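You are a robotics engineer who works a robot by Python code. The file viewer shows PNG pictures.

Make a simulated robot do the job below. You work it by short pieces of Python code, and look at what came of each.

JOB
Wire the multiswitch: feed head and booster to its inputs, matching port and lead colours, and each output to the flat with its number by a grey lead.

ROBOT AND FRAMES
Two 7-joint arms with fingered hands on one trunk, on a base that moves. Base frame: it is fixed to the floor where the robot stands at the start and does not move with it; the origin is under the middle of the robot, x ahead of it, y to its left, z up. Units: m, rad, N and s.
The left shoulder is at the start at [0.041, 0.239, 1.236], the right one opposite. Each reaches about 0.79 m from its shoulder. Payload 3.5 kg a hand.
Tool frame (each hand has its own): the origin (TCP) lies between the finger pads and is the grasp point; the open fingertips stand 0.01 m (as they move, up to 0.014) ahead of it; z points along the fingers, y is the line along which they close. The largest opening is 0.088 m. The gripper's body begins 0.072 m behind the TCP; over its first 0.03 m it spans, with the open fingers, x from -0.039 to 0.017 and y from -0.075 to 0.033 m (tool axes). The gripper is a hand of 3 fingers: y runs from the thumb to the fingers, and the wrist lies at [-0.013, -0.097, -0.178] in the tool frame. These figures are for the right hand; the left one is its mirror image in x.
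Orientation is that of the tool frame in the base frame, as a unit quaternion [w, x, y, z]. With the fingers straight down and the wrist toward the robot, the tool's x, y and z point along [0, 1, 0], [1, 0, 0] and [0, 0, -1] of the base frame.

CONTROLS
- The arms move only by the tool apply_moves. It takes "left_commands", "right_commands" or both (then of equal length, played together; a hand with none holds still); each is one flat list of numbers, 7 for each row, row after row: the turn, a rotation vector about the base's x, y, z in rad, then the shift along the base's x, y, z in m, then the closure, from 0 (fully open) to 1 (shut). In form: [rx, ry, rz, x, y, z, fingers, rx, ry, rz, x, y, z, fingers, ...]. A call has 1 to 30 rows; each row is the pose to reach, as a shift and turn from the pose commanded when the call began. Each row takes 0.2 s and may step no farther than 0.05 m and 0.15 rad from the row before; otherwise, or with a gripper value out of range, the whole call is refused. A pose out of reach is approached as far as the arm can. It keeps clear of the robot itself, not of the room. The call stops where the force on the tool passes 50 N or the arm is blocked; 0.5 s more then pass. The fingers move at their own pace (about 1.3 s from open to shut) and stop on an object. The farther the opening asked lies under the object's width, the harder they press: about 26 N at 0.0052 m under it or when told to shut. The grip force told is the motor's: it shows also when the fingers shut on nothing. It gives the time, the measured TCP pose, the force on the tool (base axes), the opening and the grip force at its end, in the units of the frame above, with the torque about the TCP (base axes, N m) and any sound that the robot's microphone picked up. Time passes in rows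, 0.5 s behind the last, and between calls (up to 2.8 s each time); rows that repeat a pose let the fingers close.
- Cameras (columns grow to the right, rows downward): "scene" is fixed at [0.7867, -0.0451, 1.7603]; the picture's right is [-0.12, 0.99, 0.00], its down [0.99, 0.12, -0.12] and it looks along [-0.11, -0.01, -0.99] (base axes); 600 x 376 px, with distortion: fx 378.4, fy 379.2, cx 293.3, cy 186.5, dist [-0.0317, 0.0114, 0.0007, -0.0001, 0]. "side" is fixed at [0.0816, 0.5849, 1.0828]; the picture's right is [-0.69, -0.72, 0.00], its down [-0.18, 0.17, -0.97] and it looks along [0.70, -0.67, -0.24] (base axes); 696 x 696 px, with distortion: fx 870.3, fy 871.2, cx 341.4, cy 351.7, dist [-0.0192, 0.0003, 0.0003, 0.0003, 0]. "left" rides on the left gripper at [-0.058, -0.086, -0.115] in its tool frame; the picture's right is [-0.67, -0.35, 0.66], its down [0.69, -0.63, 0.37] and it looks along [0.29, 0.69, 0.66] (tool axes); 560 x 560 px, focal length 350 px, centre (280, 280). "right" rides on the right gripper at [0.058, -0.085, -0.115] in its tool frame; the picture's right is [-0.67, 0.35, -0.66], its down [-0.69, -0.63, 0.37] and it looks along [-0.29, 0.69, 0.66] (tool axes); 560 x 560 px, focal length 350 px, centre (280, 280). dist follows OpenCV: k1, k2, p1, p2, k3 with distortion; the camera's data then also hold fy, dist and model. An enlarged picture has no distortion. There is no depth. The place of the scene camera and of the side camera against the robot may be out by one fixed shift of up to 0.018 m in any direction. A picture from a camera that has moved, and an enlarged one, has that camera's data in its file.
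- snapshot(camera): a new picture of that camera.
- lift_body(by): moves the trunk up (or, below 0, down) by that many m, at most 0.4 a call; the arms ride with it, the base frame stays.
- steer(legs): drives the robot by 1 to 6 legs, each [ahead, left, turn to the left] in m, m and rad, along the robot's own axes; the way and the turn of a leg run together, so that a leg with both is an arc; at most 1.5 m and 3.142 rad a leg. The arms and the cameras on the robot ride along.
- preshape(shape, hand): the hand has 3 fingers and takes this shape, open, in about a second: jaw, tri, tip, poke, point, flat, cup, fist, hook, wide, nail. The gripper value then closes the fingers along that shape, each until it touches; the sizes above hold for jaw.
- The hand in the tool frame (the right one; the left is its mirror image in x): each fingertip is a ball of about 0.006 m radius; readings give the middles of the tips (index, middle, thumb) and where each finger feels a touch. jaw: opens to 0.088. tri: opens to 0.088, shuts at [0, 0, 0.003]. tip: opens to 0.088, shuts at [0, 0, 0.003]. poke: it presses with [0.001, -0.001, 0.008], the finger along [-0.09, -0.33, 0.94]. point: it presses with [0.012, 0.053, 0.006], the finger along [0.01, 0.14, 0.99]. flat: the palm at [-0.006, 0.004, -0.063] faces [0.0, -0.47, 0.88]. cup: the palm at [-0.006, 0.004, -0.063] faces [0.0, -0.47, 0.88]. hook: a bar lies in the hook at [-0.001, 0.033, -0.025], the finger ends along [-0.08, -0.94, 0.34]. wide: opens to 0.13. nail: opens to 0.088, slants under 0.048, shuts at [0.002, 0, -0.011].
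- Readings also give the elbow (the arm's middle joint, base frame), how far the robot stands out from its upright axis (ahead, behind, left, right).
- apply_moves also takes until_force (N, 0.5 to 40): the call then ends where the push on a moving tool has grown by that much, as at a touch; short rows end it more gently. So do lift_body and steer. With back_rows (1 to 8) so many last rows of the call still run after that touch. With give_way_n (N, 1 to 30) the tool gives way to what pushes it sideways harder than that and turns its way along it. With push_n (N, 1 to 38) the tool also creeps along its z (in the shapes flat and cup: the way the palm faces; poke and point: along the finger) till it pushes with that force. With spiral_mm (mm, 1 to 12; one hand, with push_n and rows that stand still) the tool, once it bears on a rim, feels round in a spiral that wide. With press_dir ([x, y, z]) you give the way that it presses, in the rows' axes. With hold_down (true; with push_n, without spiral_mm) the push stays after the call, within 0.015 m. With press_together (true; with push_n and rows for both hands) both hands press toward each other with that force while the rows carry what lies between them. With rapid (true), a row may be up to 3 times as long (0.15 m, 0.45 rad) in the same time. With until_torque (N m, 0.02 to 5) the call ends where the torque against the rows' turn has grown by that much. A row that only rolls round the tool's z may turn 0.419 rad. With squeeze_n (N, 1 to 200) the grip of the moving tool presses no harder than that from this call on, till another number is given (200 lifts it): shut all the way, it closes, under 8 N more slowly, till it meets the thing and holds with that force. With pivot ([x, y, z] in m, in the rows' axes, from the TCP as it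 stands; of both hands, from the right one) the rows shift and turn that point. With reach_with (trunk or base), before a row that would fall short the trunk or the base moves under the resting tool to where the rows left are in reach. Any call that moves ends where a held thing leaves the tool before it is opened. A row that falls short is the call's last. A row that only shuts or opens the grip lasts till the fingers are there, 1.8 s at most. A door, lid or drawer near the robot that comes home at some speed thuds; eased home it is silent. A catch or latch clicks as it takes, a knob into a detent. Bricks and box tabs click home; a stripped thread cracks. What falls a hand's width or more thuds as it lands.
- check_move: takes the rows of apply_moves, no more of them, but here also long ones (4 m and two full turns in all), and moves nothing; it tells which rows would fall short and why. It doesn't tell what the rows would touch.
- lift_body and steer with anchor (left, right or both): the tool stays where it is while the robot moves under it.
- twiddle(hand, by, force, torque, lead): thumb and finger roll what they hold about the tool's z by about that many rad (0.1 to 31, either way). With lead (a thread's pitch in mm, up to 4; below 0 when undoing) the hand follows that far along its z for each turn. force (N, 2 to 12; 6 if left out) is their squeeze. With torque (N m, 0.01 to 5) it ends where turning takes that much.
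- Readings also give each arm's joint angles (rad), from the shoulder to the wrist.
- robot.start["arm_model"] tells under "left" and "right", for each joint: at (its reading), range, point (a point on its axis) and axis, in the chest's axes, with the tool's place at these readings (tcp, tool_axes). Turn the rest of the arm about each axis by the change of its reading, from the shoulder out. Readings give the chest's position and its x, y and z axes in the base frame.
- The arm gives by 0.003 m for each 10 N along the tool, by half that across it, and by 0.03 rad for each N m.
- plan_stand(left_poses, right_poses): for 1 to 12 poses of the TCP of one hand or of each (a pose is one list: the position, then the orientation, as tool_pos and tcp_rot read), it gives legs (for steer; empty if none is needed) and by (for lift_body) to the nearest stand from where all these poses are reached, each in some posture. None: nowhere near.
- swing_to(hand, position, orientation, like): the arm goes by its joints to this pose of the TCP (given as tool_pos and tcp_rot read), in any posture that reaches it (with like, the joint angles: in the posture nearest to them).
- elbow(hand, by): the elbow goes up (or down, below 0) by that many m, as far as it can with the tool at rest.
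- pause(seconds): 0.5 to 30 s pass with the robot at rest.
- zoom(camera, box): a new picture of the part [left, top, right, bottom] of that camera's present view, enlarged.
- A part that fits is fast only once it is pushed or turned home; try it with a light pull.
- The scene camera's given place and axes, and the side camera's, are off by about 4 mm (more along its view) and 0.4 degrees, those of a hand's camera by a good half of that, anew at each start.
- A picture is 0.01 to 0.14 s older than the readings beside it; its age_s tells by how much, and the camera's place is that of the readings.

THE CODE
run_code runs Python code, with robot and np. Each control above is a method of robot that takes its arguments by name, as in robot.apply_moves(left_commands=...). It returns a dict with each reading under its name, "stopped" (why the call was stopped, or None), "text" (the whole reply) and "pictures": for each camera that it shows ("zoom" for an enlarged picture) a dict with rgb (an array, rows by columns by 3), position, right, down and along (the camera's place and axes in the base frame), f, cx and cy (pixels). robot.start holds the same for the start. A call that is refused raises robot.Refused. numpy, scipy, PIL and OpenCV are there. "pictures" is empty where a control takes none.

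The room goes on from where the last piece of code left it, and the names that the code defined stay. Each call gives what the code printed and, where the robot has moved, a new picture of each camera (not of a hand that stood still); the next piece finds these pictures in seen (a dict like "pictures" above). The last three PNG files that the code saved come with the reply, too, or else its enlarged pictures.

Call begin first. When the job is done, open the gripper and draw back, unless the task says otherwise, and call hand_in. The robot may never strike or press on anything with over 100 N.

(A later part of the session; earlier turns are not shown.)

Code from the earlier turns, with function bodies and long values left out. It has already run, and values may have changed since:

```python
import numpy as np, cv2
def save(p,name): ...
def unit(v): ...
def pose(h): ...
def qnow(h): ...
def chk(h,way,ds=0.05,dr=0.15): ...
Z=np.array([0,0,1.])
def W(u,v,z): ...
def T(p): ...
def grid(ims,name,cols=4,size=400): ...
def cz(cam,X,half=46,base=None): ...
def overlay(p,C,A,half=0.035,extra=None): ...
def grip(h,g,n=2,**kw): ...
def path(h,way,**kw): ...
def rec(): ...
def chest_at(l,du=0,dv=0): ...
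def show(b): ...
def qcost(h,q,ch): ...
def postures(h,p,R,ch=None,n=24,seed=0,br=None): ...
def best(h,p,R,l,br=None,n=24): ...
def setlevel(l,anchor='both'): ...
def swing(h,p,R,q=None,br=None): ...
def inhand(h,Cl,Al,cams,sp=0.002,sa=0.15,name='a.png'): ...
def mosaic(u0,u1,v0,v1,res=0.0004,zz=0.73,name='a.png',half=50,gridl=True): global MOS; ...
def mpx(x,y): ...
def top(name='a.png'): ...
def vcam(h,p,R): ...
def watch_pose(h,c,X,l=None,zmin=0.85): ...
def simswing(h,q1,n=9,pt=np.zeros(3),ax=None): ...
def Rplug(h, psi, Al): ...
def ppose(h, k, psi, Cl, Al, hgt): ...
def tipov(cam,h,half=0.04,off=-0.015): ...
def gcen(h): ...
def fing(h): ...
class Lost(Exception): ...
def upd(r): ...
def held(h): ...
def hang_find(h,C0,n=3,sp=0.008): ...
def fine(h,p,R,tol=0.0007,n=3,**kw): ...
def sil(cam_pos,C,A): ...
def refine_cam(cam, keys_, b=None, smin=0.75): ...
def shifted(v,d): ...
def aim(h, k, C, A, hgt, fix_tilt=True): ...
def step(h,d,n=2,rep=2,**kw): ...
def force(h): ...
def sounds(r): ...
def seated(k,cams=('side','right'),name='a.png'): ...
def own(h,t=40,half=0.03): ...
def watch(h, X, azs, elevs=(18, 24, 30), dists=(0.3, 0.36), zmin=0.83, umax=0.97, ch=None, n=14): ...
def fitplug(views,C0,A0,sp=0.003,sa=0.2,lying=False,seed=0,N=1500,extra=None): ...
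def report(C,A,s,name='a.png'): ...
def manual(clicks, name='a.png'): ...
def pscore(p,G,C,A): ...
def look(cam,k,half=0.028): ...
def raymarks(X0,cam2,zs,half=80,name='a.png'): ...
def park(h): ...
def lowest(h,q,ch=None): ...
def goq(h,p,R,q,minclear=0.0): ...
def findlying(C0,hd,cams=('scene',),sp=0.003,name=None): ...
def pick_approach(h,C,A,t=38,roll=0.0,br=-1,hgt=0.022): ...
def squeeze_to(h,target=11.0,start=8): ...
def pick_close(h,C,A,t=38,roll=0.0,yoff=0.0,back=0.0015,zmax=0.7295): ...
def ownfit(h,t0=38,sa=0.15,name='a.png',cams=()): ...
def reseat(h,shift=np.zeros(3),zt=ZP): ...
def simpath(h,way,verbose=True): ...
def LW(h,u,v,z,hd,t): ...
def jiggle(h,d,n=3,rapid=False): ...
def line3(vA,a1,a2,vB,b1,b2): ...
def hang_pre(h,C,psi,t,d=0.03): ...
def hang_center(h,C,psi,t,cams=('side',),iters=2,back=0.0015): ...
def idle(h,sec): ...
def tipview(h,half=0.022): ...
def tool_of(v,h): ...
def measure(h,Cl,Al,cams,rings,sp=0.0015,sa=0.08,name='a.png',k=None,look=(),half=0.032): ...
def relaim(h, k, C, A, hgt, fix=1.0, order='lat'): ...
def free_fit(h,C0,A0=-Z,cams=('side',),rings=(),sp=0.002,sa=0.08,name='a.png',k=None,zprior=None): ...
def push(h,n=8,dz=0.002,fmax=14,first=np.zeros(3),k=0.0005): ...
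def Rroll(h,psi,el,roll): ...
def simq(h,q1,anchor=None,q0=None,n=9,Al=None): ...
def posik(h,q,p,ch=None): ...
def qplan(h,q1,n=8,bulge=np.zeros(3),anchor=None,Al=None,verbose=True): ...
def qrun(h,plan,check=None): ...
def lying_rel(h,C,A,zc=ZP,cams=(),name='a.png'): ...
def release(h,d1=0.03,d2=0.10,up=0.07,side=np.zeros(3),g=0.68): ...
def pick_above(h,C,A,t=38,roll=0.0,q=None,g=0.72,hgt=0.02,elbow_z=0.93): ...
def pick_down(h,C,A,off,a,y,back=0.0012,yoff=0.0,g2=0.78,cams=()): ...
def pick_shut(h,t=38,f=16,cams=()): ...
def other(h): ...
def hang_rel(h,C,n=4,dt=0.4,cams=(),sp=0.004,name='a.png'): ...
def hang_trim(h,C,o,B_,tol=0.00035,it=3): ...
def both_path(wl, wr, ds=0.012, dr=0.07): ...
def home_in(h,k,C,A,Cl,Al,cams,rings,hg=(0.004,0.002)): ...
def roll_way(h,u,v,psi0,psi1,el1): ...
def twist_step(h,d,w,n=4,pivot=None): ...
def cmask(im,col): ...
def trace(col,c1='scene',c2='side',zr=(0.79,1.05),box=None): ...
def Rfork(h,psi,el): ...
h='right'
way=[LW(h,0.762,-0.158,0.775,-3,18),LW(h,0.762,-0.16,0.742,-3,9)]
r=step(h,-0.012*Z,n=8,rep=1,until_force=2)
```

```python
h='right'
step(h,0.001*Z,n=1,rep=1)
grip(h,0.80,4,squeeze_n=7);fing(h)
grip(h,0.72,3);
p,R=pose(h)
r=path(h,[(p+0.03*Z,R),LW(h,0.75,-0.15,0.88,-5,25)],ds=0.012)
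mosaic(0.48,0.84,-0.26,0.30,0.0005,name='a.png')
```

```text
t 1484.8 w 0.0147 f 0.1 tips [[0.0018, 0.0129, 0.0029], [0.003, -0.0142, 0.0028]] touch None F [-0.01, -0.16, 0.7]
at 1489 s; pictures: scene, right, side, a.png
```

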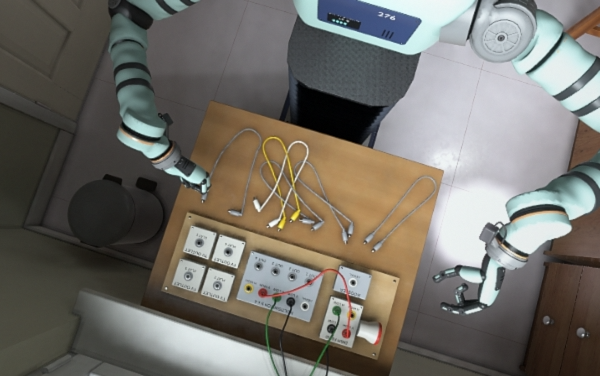

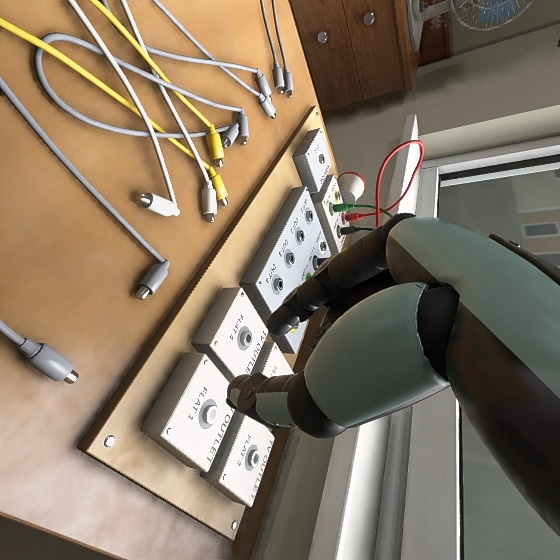

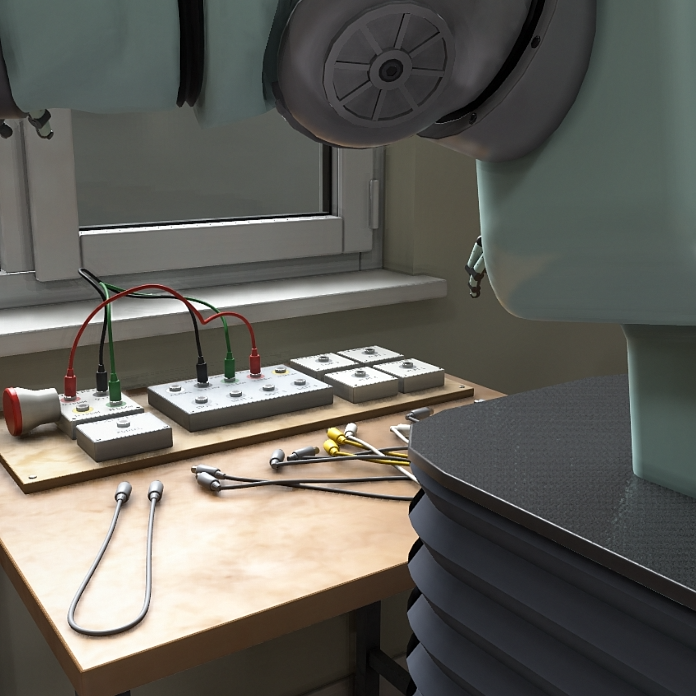

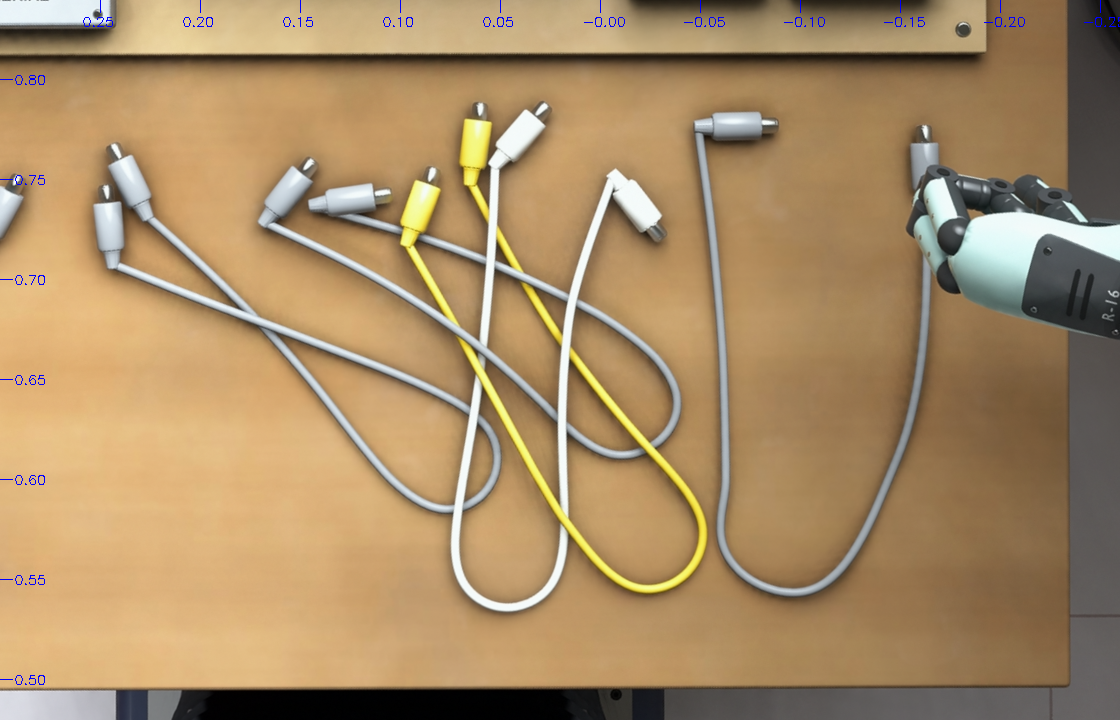

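```python
C,A,vw=findlying(mpx(420,206),-18)
Cg,Ag,vg=findlying(mpx(350,200),-83)
grid([overlay(vw[0],C,A,0.05),overlay(vg[0],Cg,Ag,0.05)],'a.png',2,600)
a=unit(A*[1,1,0]);y=np.cross(Z,a);tip=Cg+0.021*Ag
print('grey pin tip rel yellow: along %.1f left %.1f'%((tip-C)@a*1000,(tip-C)@y*1000))
```

```text
lying [0.737  0.0902 0.7275] -20.5 [0.64]
  lying [0.7403 0.125  0.7274] -82.5 [0.71]
grey pin tip rel yellow: along 0.7 left 15.3
at 1489 s; pictures: a.png
```

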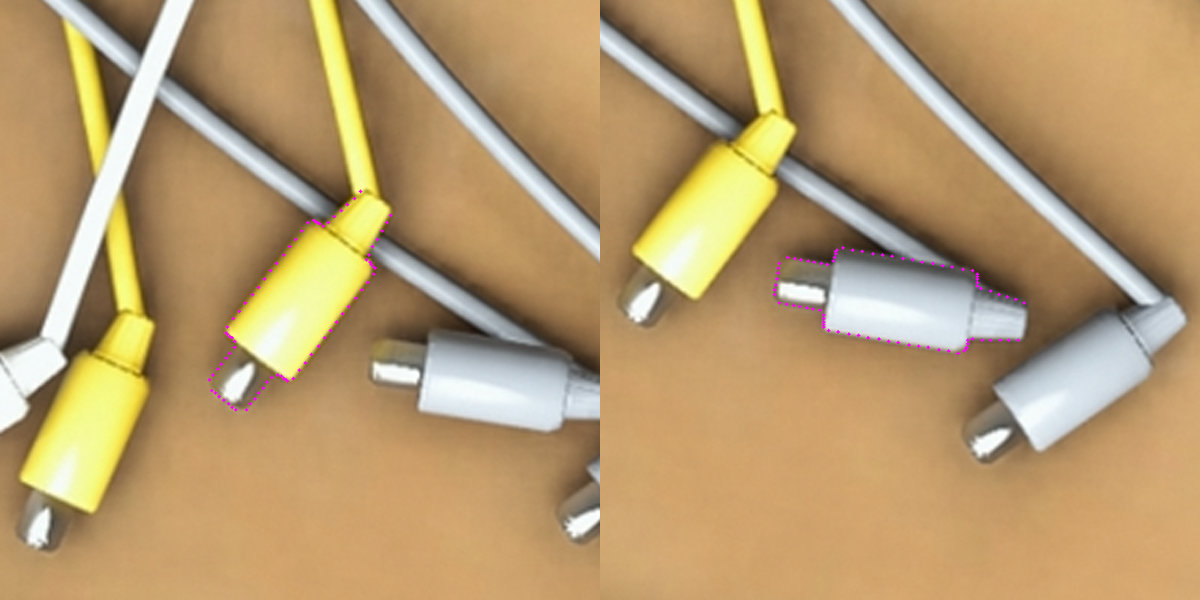

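```python
h='right'
C2,A2,off,a,y=pick_above(h,C,A,t=38,g=0.76)
fing(h)
```

```text
0.02 q=[ 0.88  0.58 -1.17  1.86  0.44 -1.18  0.47] elbow=[ 0.53 -0.24  0.94]
  q [ 0.83  0.56 -1.16  1.83  0.39 -1.13  0.44] elbow [ 0.514  -0.2379  0.9284] F [ 0.3 -0.3  0.3]
  plug [0.7374 0.0898 0.7273] head -19.7 [0.65] | along -0.3, toward index 0.7, below 19.0 yaw err 0.8
  t 1494.3 w 0.0193 f 0.0 tips [[-0.0001, 0.0162, 0.0037], [0.0002, -0.0171, 0.0034]] touch None F [0.24, -0.31, 0.3]
at 1494 s; pictures: scene, right, side, a.png
```

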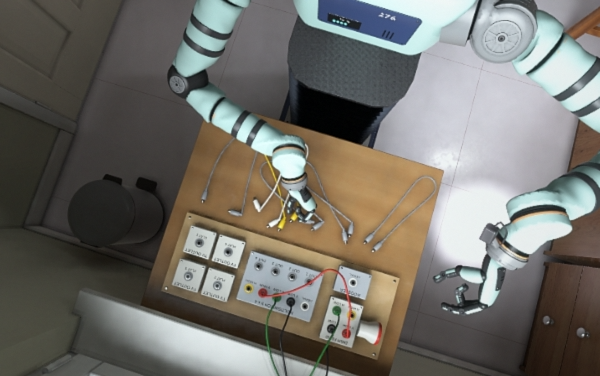

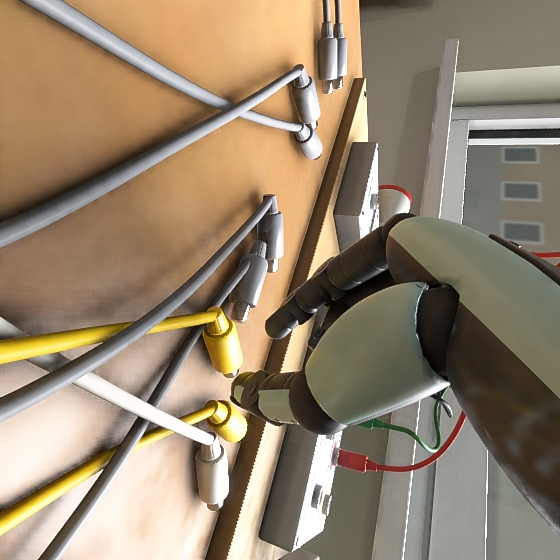

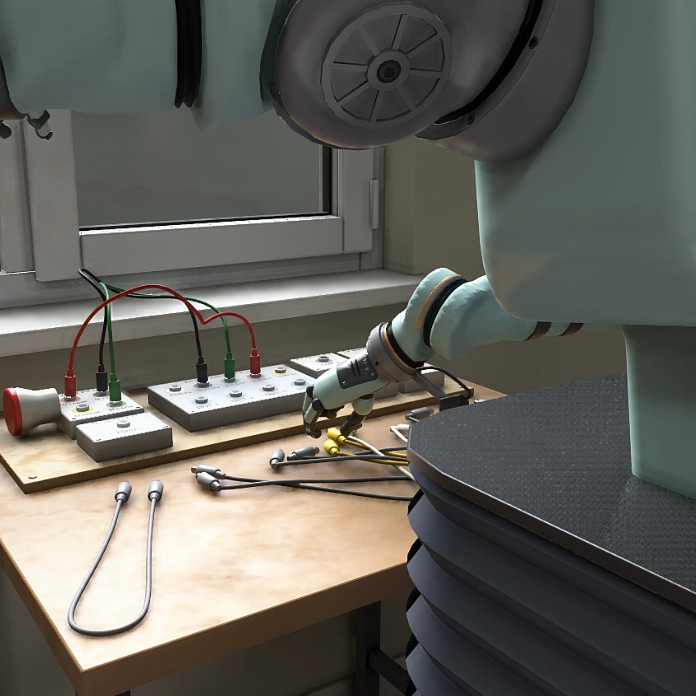

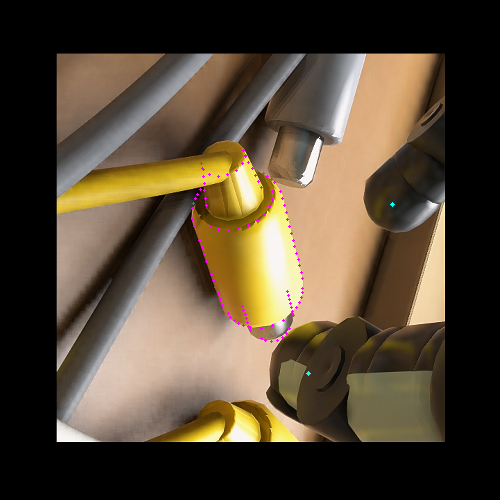

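```python
h='right'
C3,A3,off,a,y=pick_down(h,C2,A2,off,a,y,back=0.009,yoff=0.002)
step(h,0.001*Z,n=1,rep=1)
r=step(h,(off@a-0.0012)*a+(off@y)*y*0.7,n=5);print(np.round(force(h),1),r.get('right_touch'))
C3,A3,off,a,y=lying_rel(h,C3,A3,name='a.png')
```

```text
down: stopped in row 10 (right hand) None [-0.5  0.8  0.5]
  plug [0.7358 0.0905 0.7275] head -20.2 [0.44] | along 8.9, toward index 1.8, below -0.7 yaw err 0.4
[-0.9  0.5  1.8] [None, None, [0.003, -0.0208, 0.0099]]
  plug [0.7363 0.0914 0.7279] head -21.7 [0.52] | along 2.0, toward index 2.0, below -1.2 yaw err -1.1
at 1501 s; pictures: scene, right, side, b.png, a.png
```

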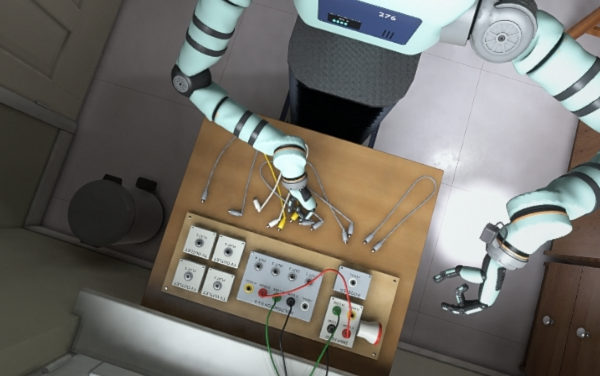

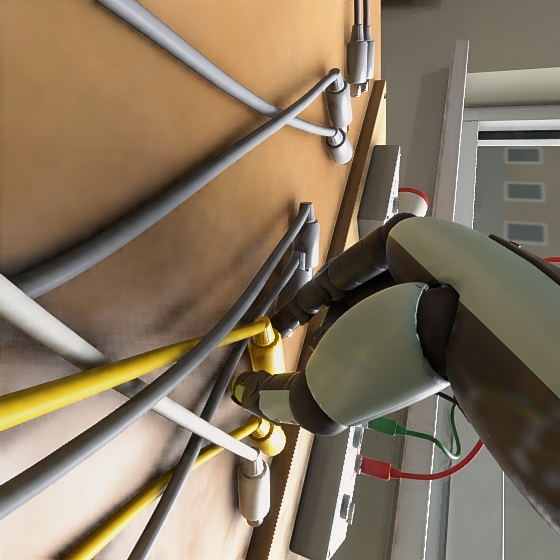

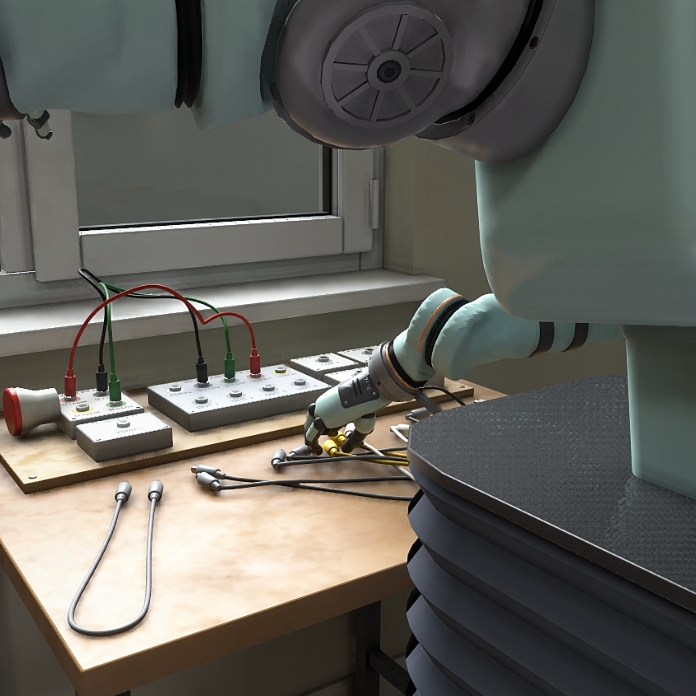

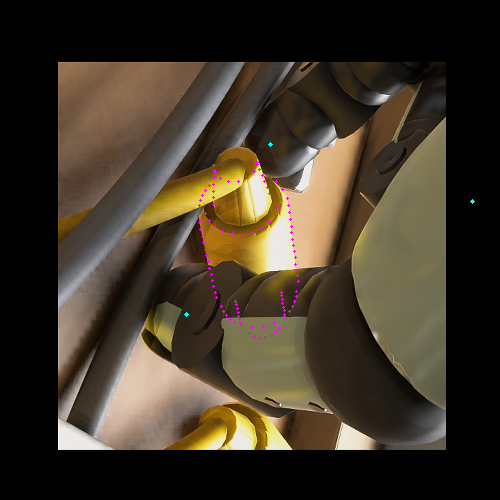

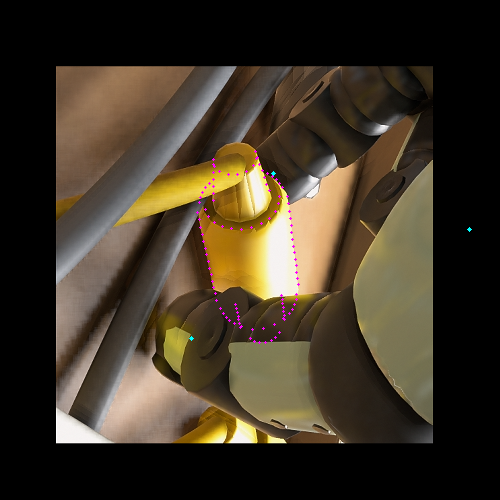

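```python
h='right'
step(h,0.0015*y+0.0005*a,n=2)
ClR,AlR,C,A=pick_shut(h,38,f=16)
print(ClR,AlR)
```

```text
t 1504.3 w 0.01 f 7.6 tips [[0.0008, 0.0094, 0.0034], [0.0007, -0.0119, 0.0021]] touch [[0.0015, 0.008, 0.0045], None, [0.0015, -0.0073, 0.0031]] F [-0.12, 0.9, 1.84]
  t 1506.3 w 0.0078 f 16.1 tips [[0.0025, 0.0087, 0.0041], [-0.0001, -0.01, 0.0017]] touch [[0.0025, 0.0077, 0.0028], None, [0.0006, -0.0072, 0.0022]] F [-0.01, 0.04, -0.17]
  Cl [-0.0006 -0.0003  0.0019] Al [-0.7723 -0.0159  0.6351] tilt 39.4 axis [ 0.9304 -0.3655 -0.0275] [0.74]
  rel. to GC: outward -1.2 mm, toward pin -0.2 mm
[-0.0006 -0.0003  0.0019] [-0.7723 -0.0159  0.6351]
at 1506 s; pictures: scene, right, side, a.png
```

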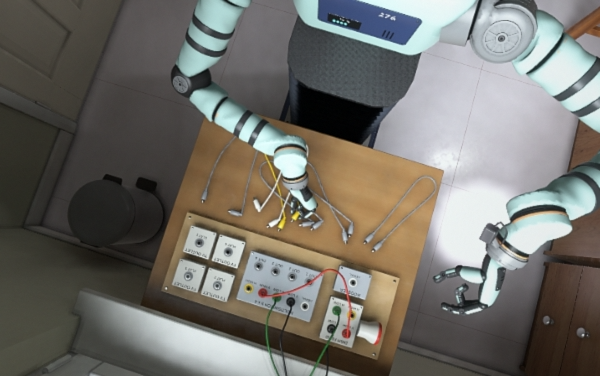

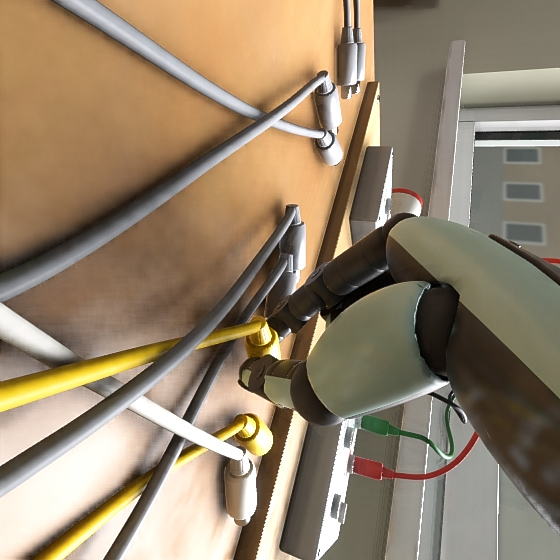

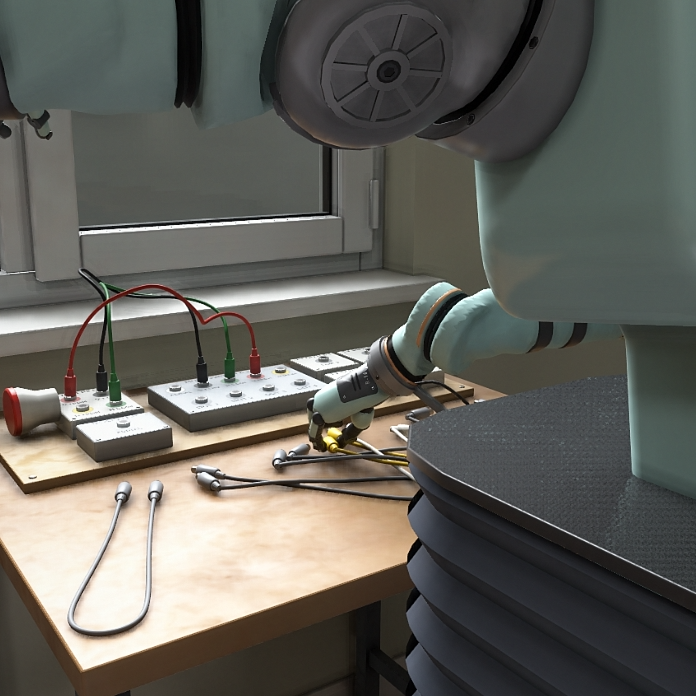

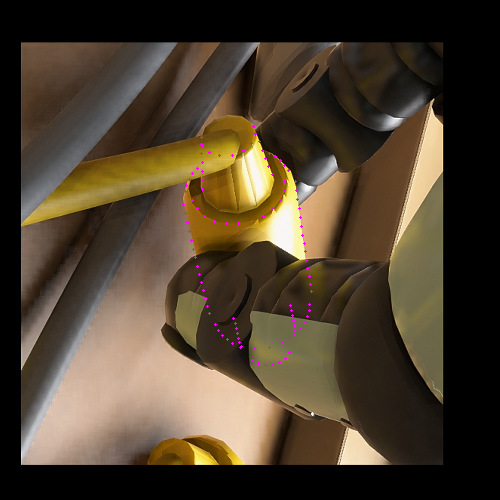

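```python
h='right'
way=[LW(h,0.73,0.095,0.80,-18,55),LW(h,0.72,0.10,0.88,-10,75),LW(h,0.71,0.10,0.98,0,95)]
simpath(h,way)
for w in way:
    r=path(h,[w],ds=0.01,dr=0.06);held(h);print(np.round(T(pose(h)[0]),3),np.round(force(h),1),r[h+'_gripper_width'],r[h+'_finger_force'],sounds(r))
save(cz('scene',W(0.66,0.05,0.75),110),'a.png')
```

```text
[0.73 0.1  0.8 ] [ 0.79  0.54 -1.18  1.95  0.13 -1.28  0.42] err 0.0 clear 0.043 elbow [ 0.51 -0.23  0.92]
   [0.72 0.1  0.88] [ 0.84  0.62 -1.25  2.13 -0.12 -1.3   0.34] err 0.0 clear 0.085 elbow [ 0.51 -0.25  0.94]
   [0.71 0.1  0.98] [ 0.96  0.78 -1.3   2.29 -0.36 -1.18  0.28] err 0.0 clear 0.145 elbow [ 0.53 -0.28  0.99]
[0.731 0.095 0.8  ] [-0.2 -1.1  0. ] 0.0075 16.1 []
[0.718 0.099 0.88 ] [-0.3 -0.4 -0.3] 0.0074 16.0 []
[0.712 0.1   0.981] [-0.5  0.6 -1. ] 0.008 16.0 []
at 1513 s; pictures: scene, right, side, a.png
```

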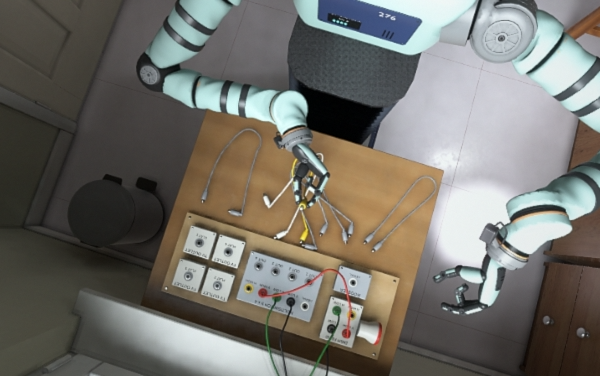

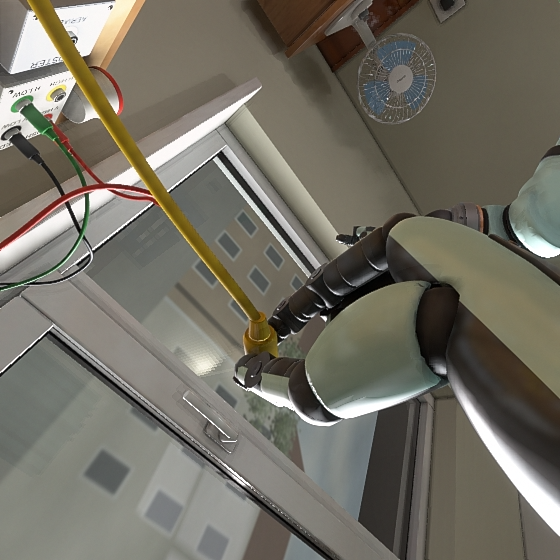

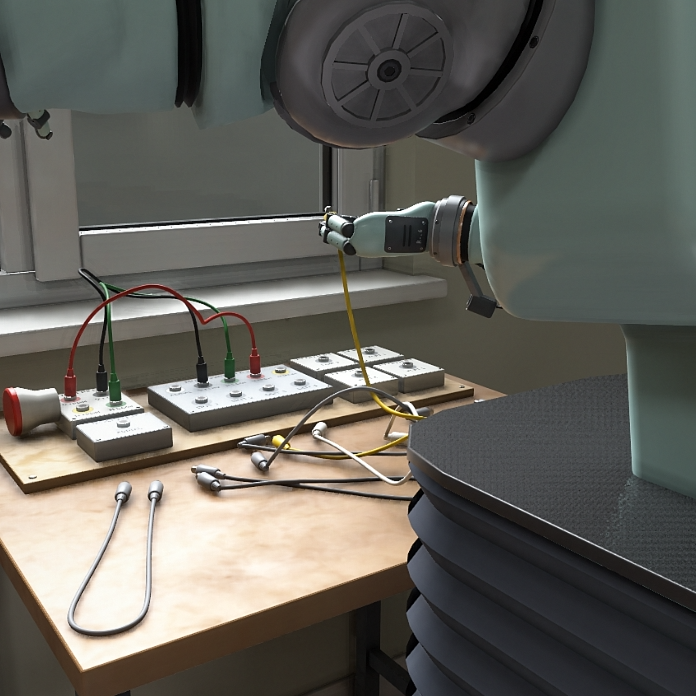

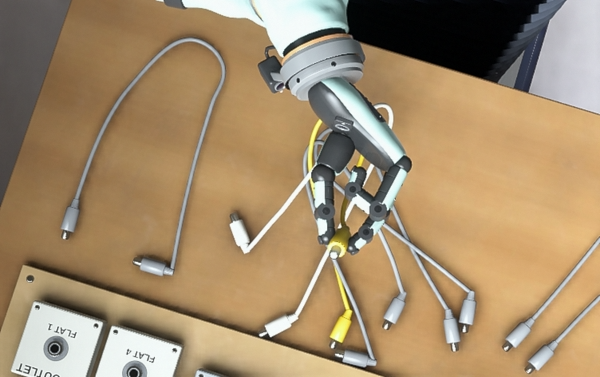

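```python
h='right'
way=[LW(h,0.72,0.09,1.06,8,103),LW(h,0.73,0.08,1.14,15,110)]
simpath(h,way)
for w in way:
    r=path(h,[w],ds=0.01,dr=0.06);held(h);print(np.round(T(pose(h)[0]),3),np.round(force(h),1),r[h+'_gripper_width'],r[h+'_finger_force'],sounds(r))
save(cz('side',W(0.70,0.07,0.78),130),'a.png')
```

```text
[0.72 0.09 1.06] [ 1.1   0.96 -1.22  2.36 -0.41 -0.96  0.3 ] err 0.0 clear 0.21 elbow [ 0.54 -0.32  1.05]
   [0.73 0.08 1.14] [ 1.2   1.11 -1.1   2.35 -0.51 -0.7   0.4 ] err 0.0 clear 0.279 elbow [ 0.53 -0.34  1.1 ]
[0.721 0.09  1.06 ] [ 0.2  0.3 -0.1] 0.0079 16.2 []
[0.729 0.081 1.141] [ 0.2 -0.9 -1. ] 0.0079 15.2 []
at 1518 s; pictures: scene, right, side, a.png
```

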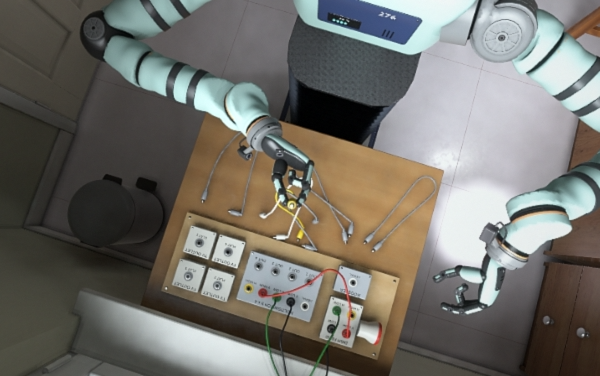

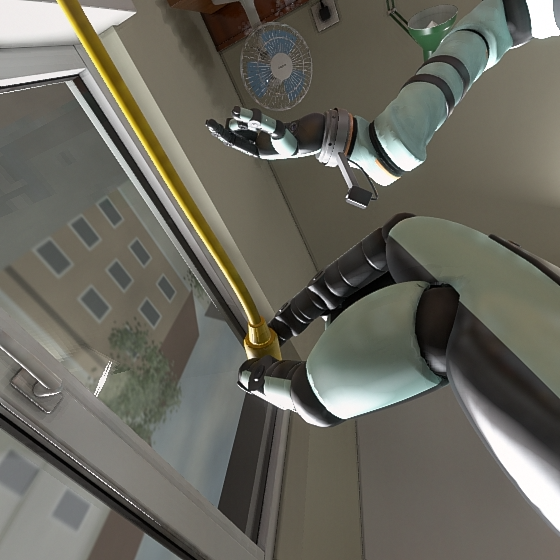

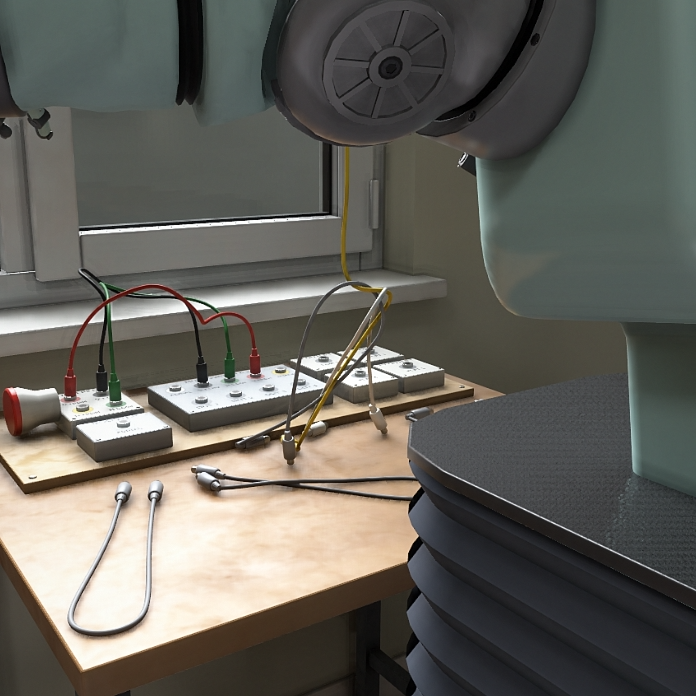

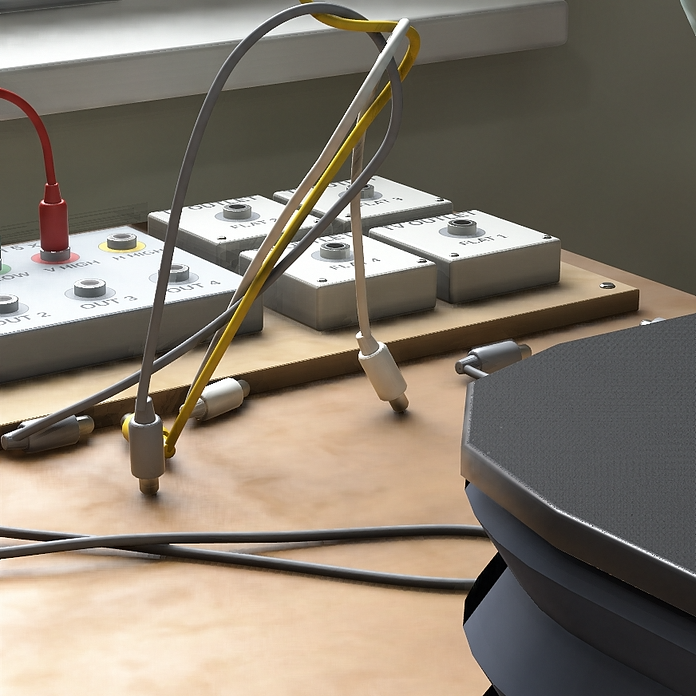

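```python
h='right'
r=path(h,[LW(h,0.73,0.08,1.18,15,113)],ds=0.008,dr=0.06);held(h);idle(h,0.8)
save(cz('side',W(0.70,0.07,0.83),130),'a.png')
save(cz('scene',W(0.70,0.07,0.83),70),'b.png')
```

```text
at 1522 s; pictures: scene, right, side, a.png, b.png
```

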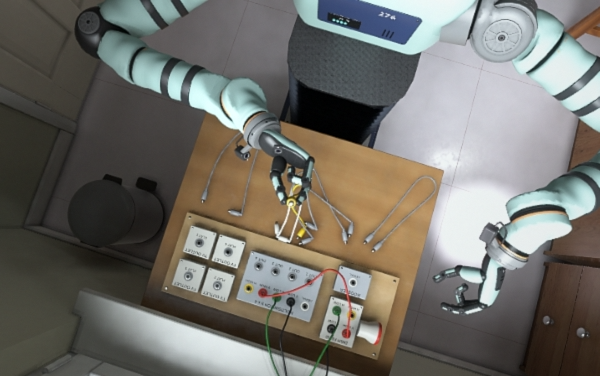

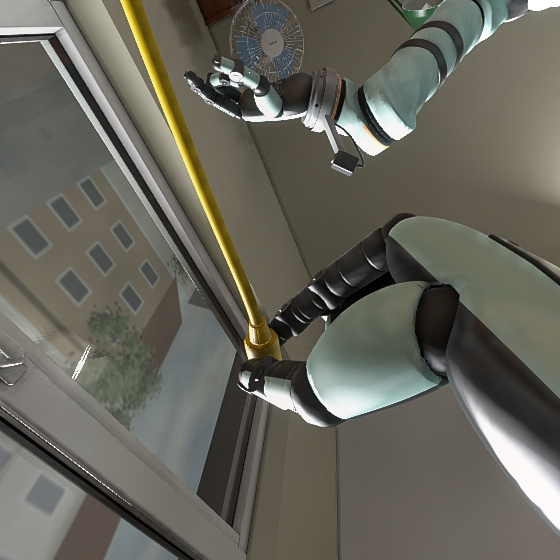

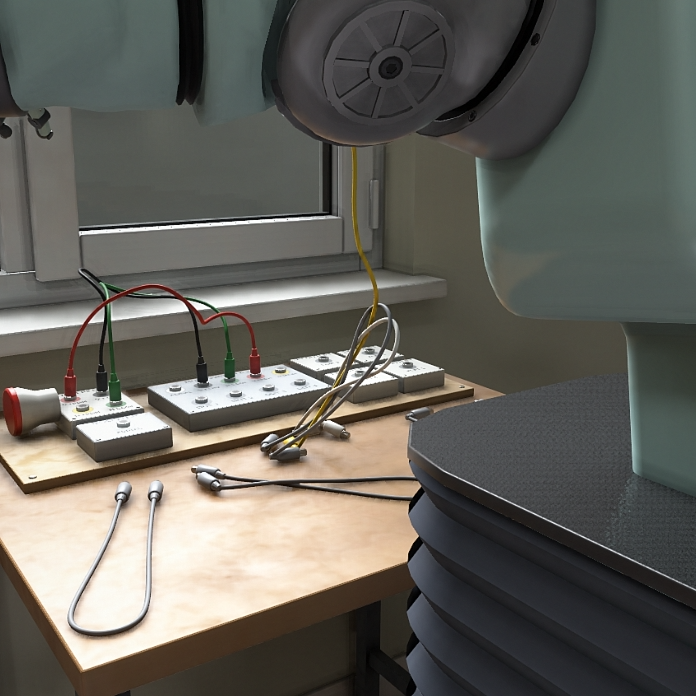

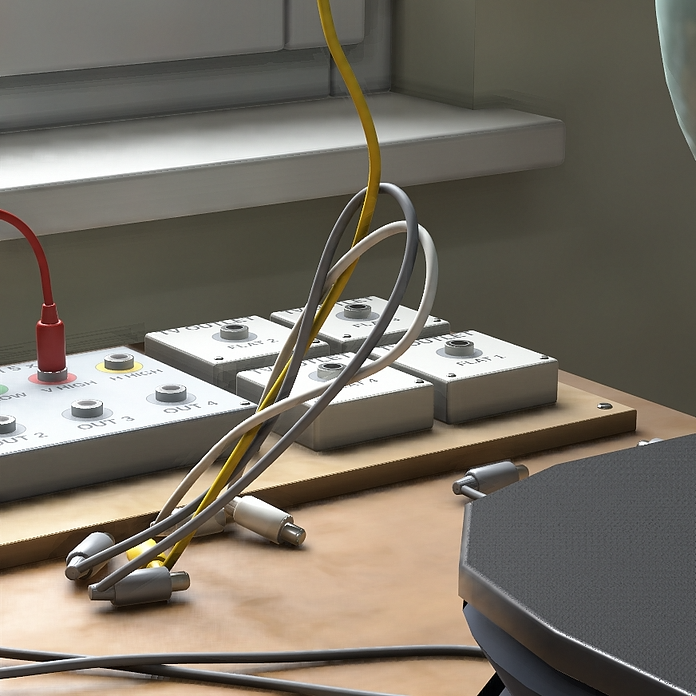

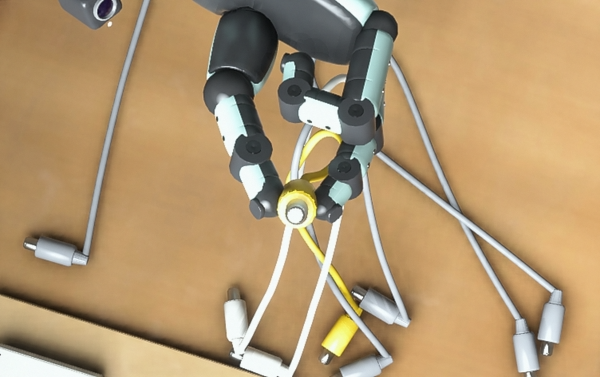

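```python
h='right'
way=[LW(h,0.735,0.08,1.24,15,117),LW(h,0.74,0.08,1.29,15,120)]
simpath(h,way)
ims=[]
for w in way:
    r=path(h,[w],ds=0.008,dr=0.06);held(h);print(np.round(T(pose(h)[0]),3),np.round(force(h),1),r[h+'_gripper_width'],r[h+'_finger_force'],sounds(r))
    ims.append(cz('side',W(0.70,0.07,0.80),130)['rgb'])
grid(ims,'a.png',2,600)
```

```text
[0.74 0.08 1.24] [ 1.4   1.16 -1.02  2.32 -0.35 -0.66  0.36] err 0.0 clear 0.365 elbow [ 0.54 -0.34  1.15]
   [0.74 0.08 1.29] [ 1.5   1.18 -0.99  2.26 -0.29 -0.62  0.35] err 0.0 clear 0.399 elbow [ 0.54 -0.33  1.18]
[0.736 0.081 1.24 ] [ 0.9  1.  -0.5] 0.0079 15.8 []
[0.74  0.079 1.29 ] [ 0.   0.3 -0.3] 0.0079 16.3 []
at 1527 s; pictures: scene, right, side, a.png
```

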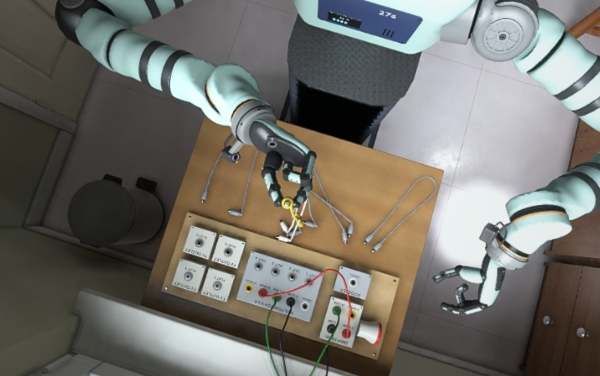

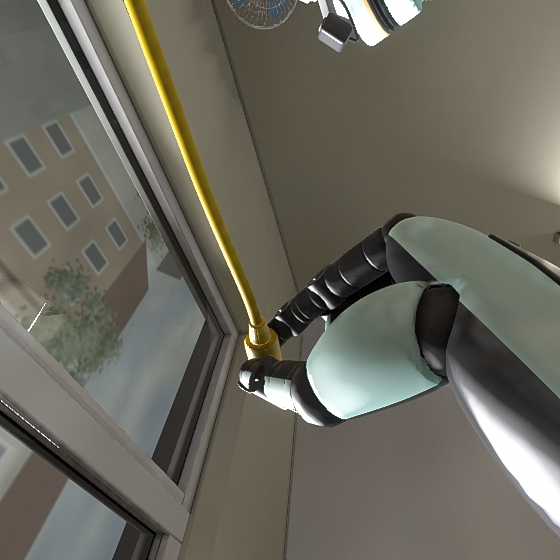

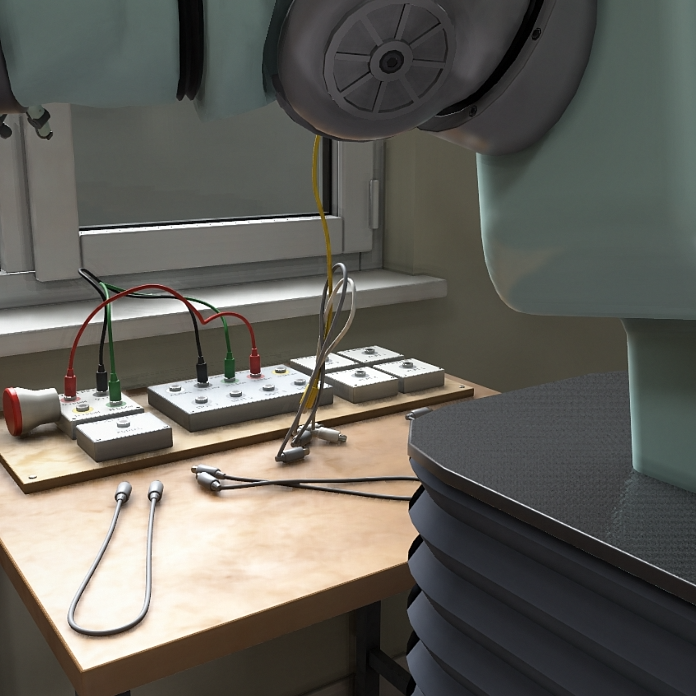

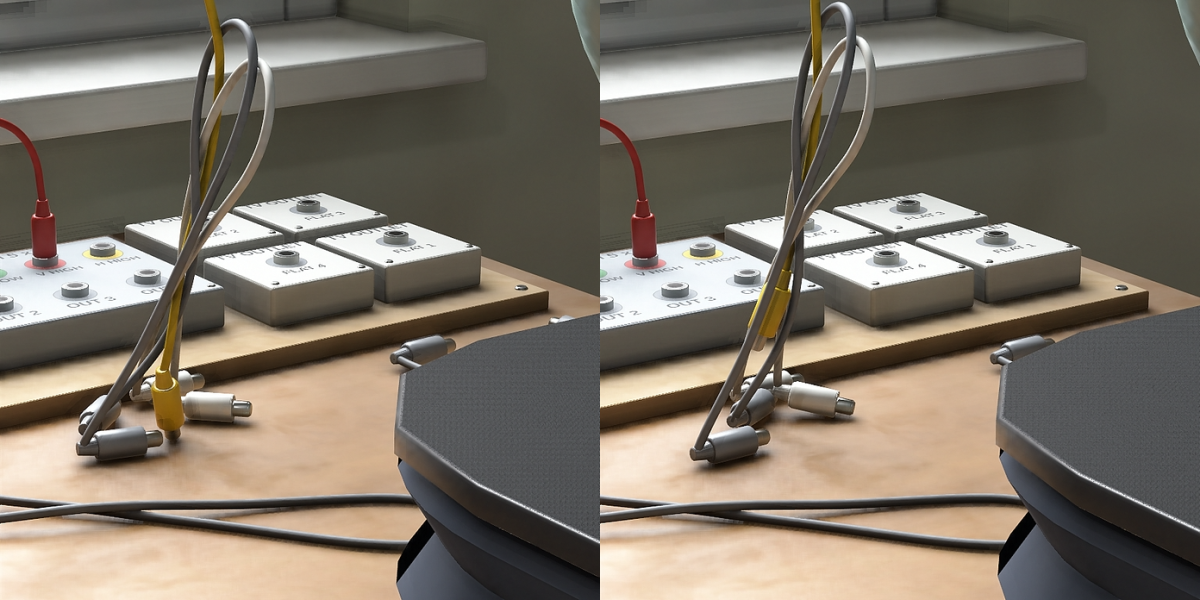

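```python
h='right'
way=[LW(h,0.69,0.09,1.29,30,120),LW(h,0.645,0.10,1.30,45,120)]
simpath(h,way);print(chk(h,way)['text'])
ims=[]
for w in way:
    r=path(h,[w],ds=0.008,dr=0.05);held(h);print(np.round(T(pose(h)[0]),3),np.round(force(h),1),r[h+'_gripper_width'],r[h+'_finger_force'],sounds(r))
    ims.append(cz('side',W(0.70,0.07,0.80),130)['rgb'])
grid(ims,'a.png',2,600)
```

```text
[0.69 0.09 1.29] [ 1.31  1.17 -0.78  2.31 -0.58 -0.3   0.5 ] err 0.0 clear 0.383 elbow [ 0.53 -0.34  1.14]
   [0.64 0.1  1.3 ] [ 1.14  1.02 -0.51  2.29 -0.74  0.09  0.52] err 0.0 clear 0.361 elbow [ 0.54 -0.33  1.09]
every row is in reach
right fingertips at the last pose, as now bent (base frame): [[0.649, -0.008, 1.3], [0.615, -0.045, 1.281], [0.66, -0.025, 1.301]]
[0.69  0.091 1.29 ] [-0.1  0.4 -0.2] 0.0067 15.8 []
[0.644 0.1   1.3  ] [-0.9 -0.8  0.8] 0.0074 16.0 []
at 1531 s; pictures: scene, right, side, a.png
```

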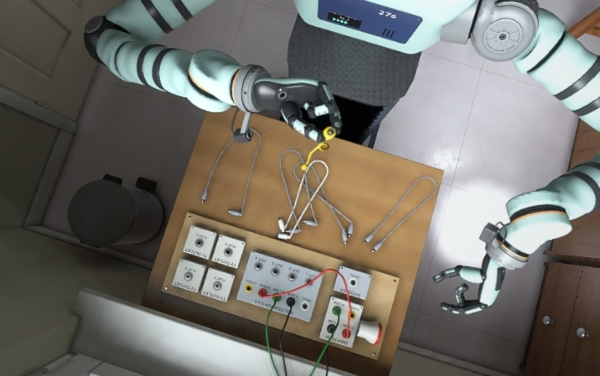

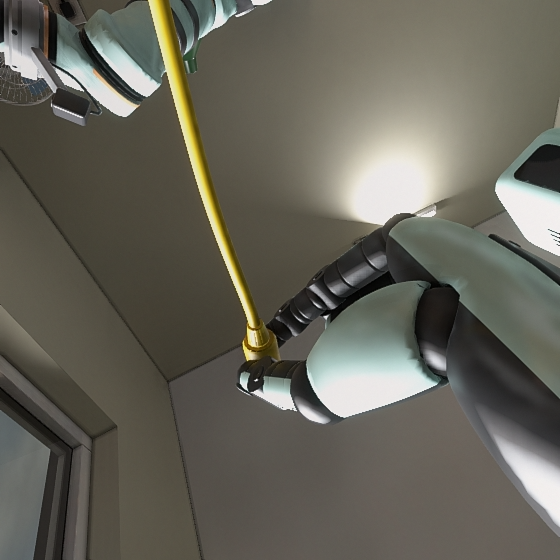

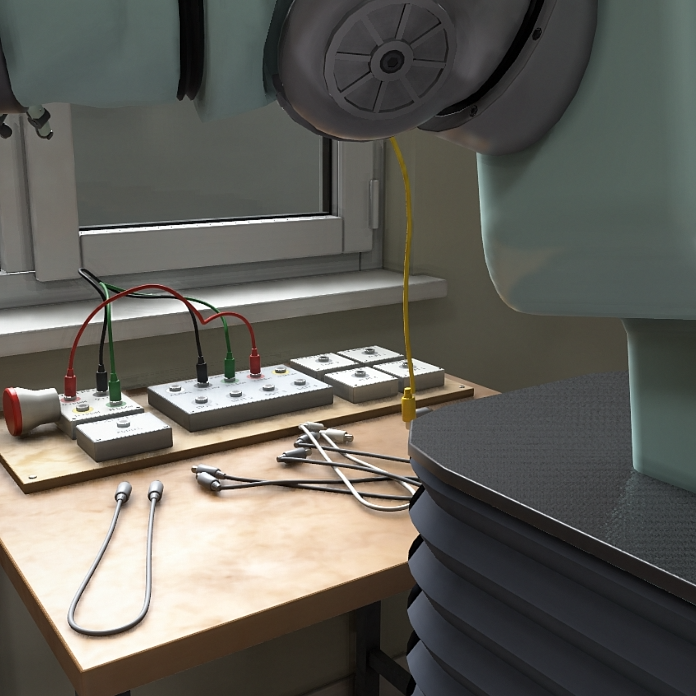

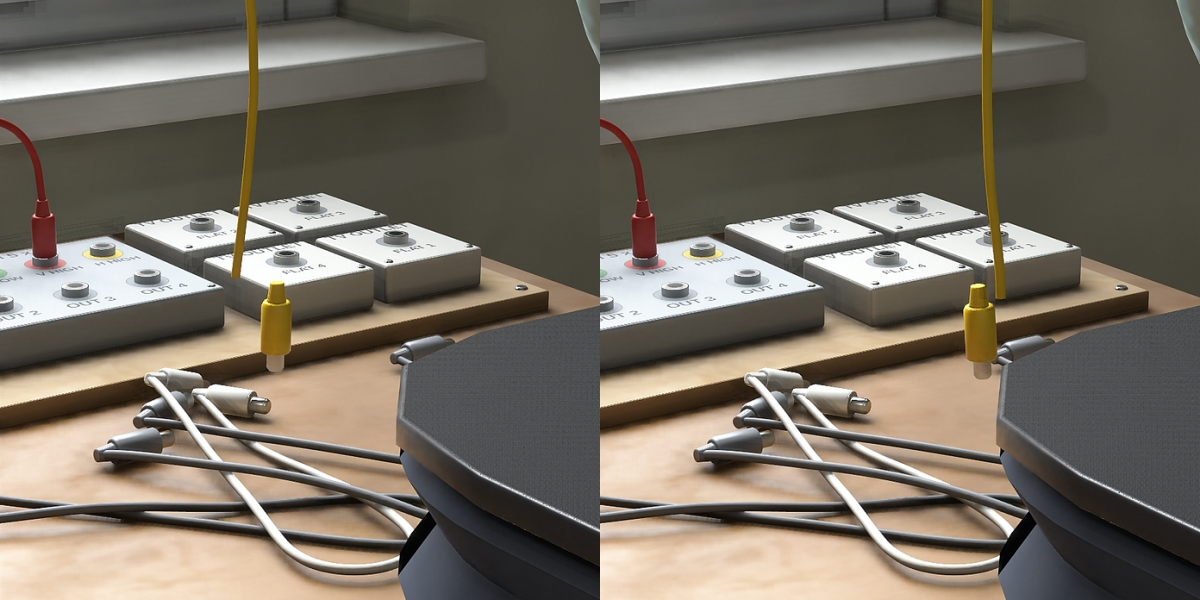

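```python
h='right'
way=[LW(h,0.69,0.10,1.315,30,122),LW(h,0.74,0.12,1.33,15,126),LW(h,0.758,0.155,1.338,10,128)]
simpath(h,way);print(chk(h,way)['text'])
r=path(h,way,ds=0.008,dr=0.05);held(h)
r=upd(robot.elbow(hand='right',by=-0.15));print(np.round(qnow(h),2),T(r['right_elbow']));fing(h)
ClR,AlR,C,A=measure(h,ClR,AlR,[h],[],sp=0.0015,sa=0.15)
```

```text
[0.69 0.1  1.32] [ 1.41  1.15 -0.81  2.28 -0.53 -0.33  0.49] err 0.0 clear 0.4 elbow [ 0.54 -0.33  1.16]
   [0.74 0.12 1.33] [ 1.64  1.04 -1.05  2.16 -0.32 -0.69  0.35] err 0.0 clear 0.39 elbow [ 0.57 -0.29  1.2 ]
   [0.76 0.15 1.34] [ 1.72  0.89 -1.12  2.05 -0.25 -0.82  0.27] err 0.0 clear 0.398 elbow [ 0.6  -0.25  1.2 ]
every row is in reach
right fingertips at the last pose, as now bent (base frame): [[0.777, 0.023, 1.339], [0.73, 0.014, 1.313], [0.777, 0.003, 1.338]]
[ 1.32  0.52 -0.56  2.04  0.21 -0.67 -0.74] [ 0.6078 -0.1917  1.0601]
  t 1540.7 w 0.0072 f 15.4 tips [[0.0006, 0.009, 0.0029], [0.0015, -0.0108, 0.0018]] touch [[0.0003, 0.0067, 0.003], None, [0.0012, -0.0067, 0.003]] F [-0.6, -0.5, -0.7]
  Cl [-0.0001 -0.0005  0.0016] Al [-0.7897 -0.0747  0.6089] tilt 37.6 axis [ 0.0049 -0.0803  0.9968] [0.76]
  rel. to GC: outward -1.2 mm, toward pin -0.8 mm
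at 1541 s; pictures: scene, right, side, a.png
```

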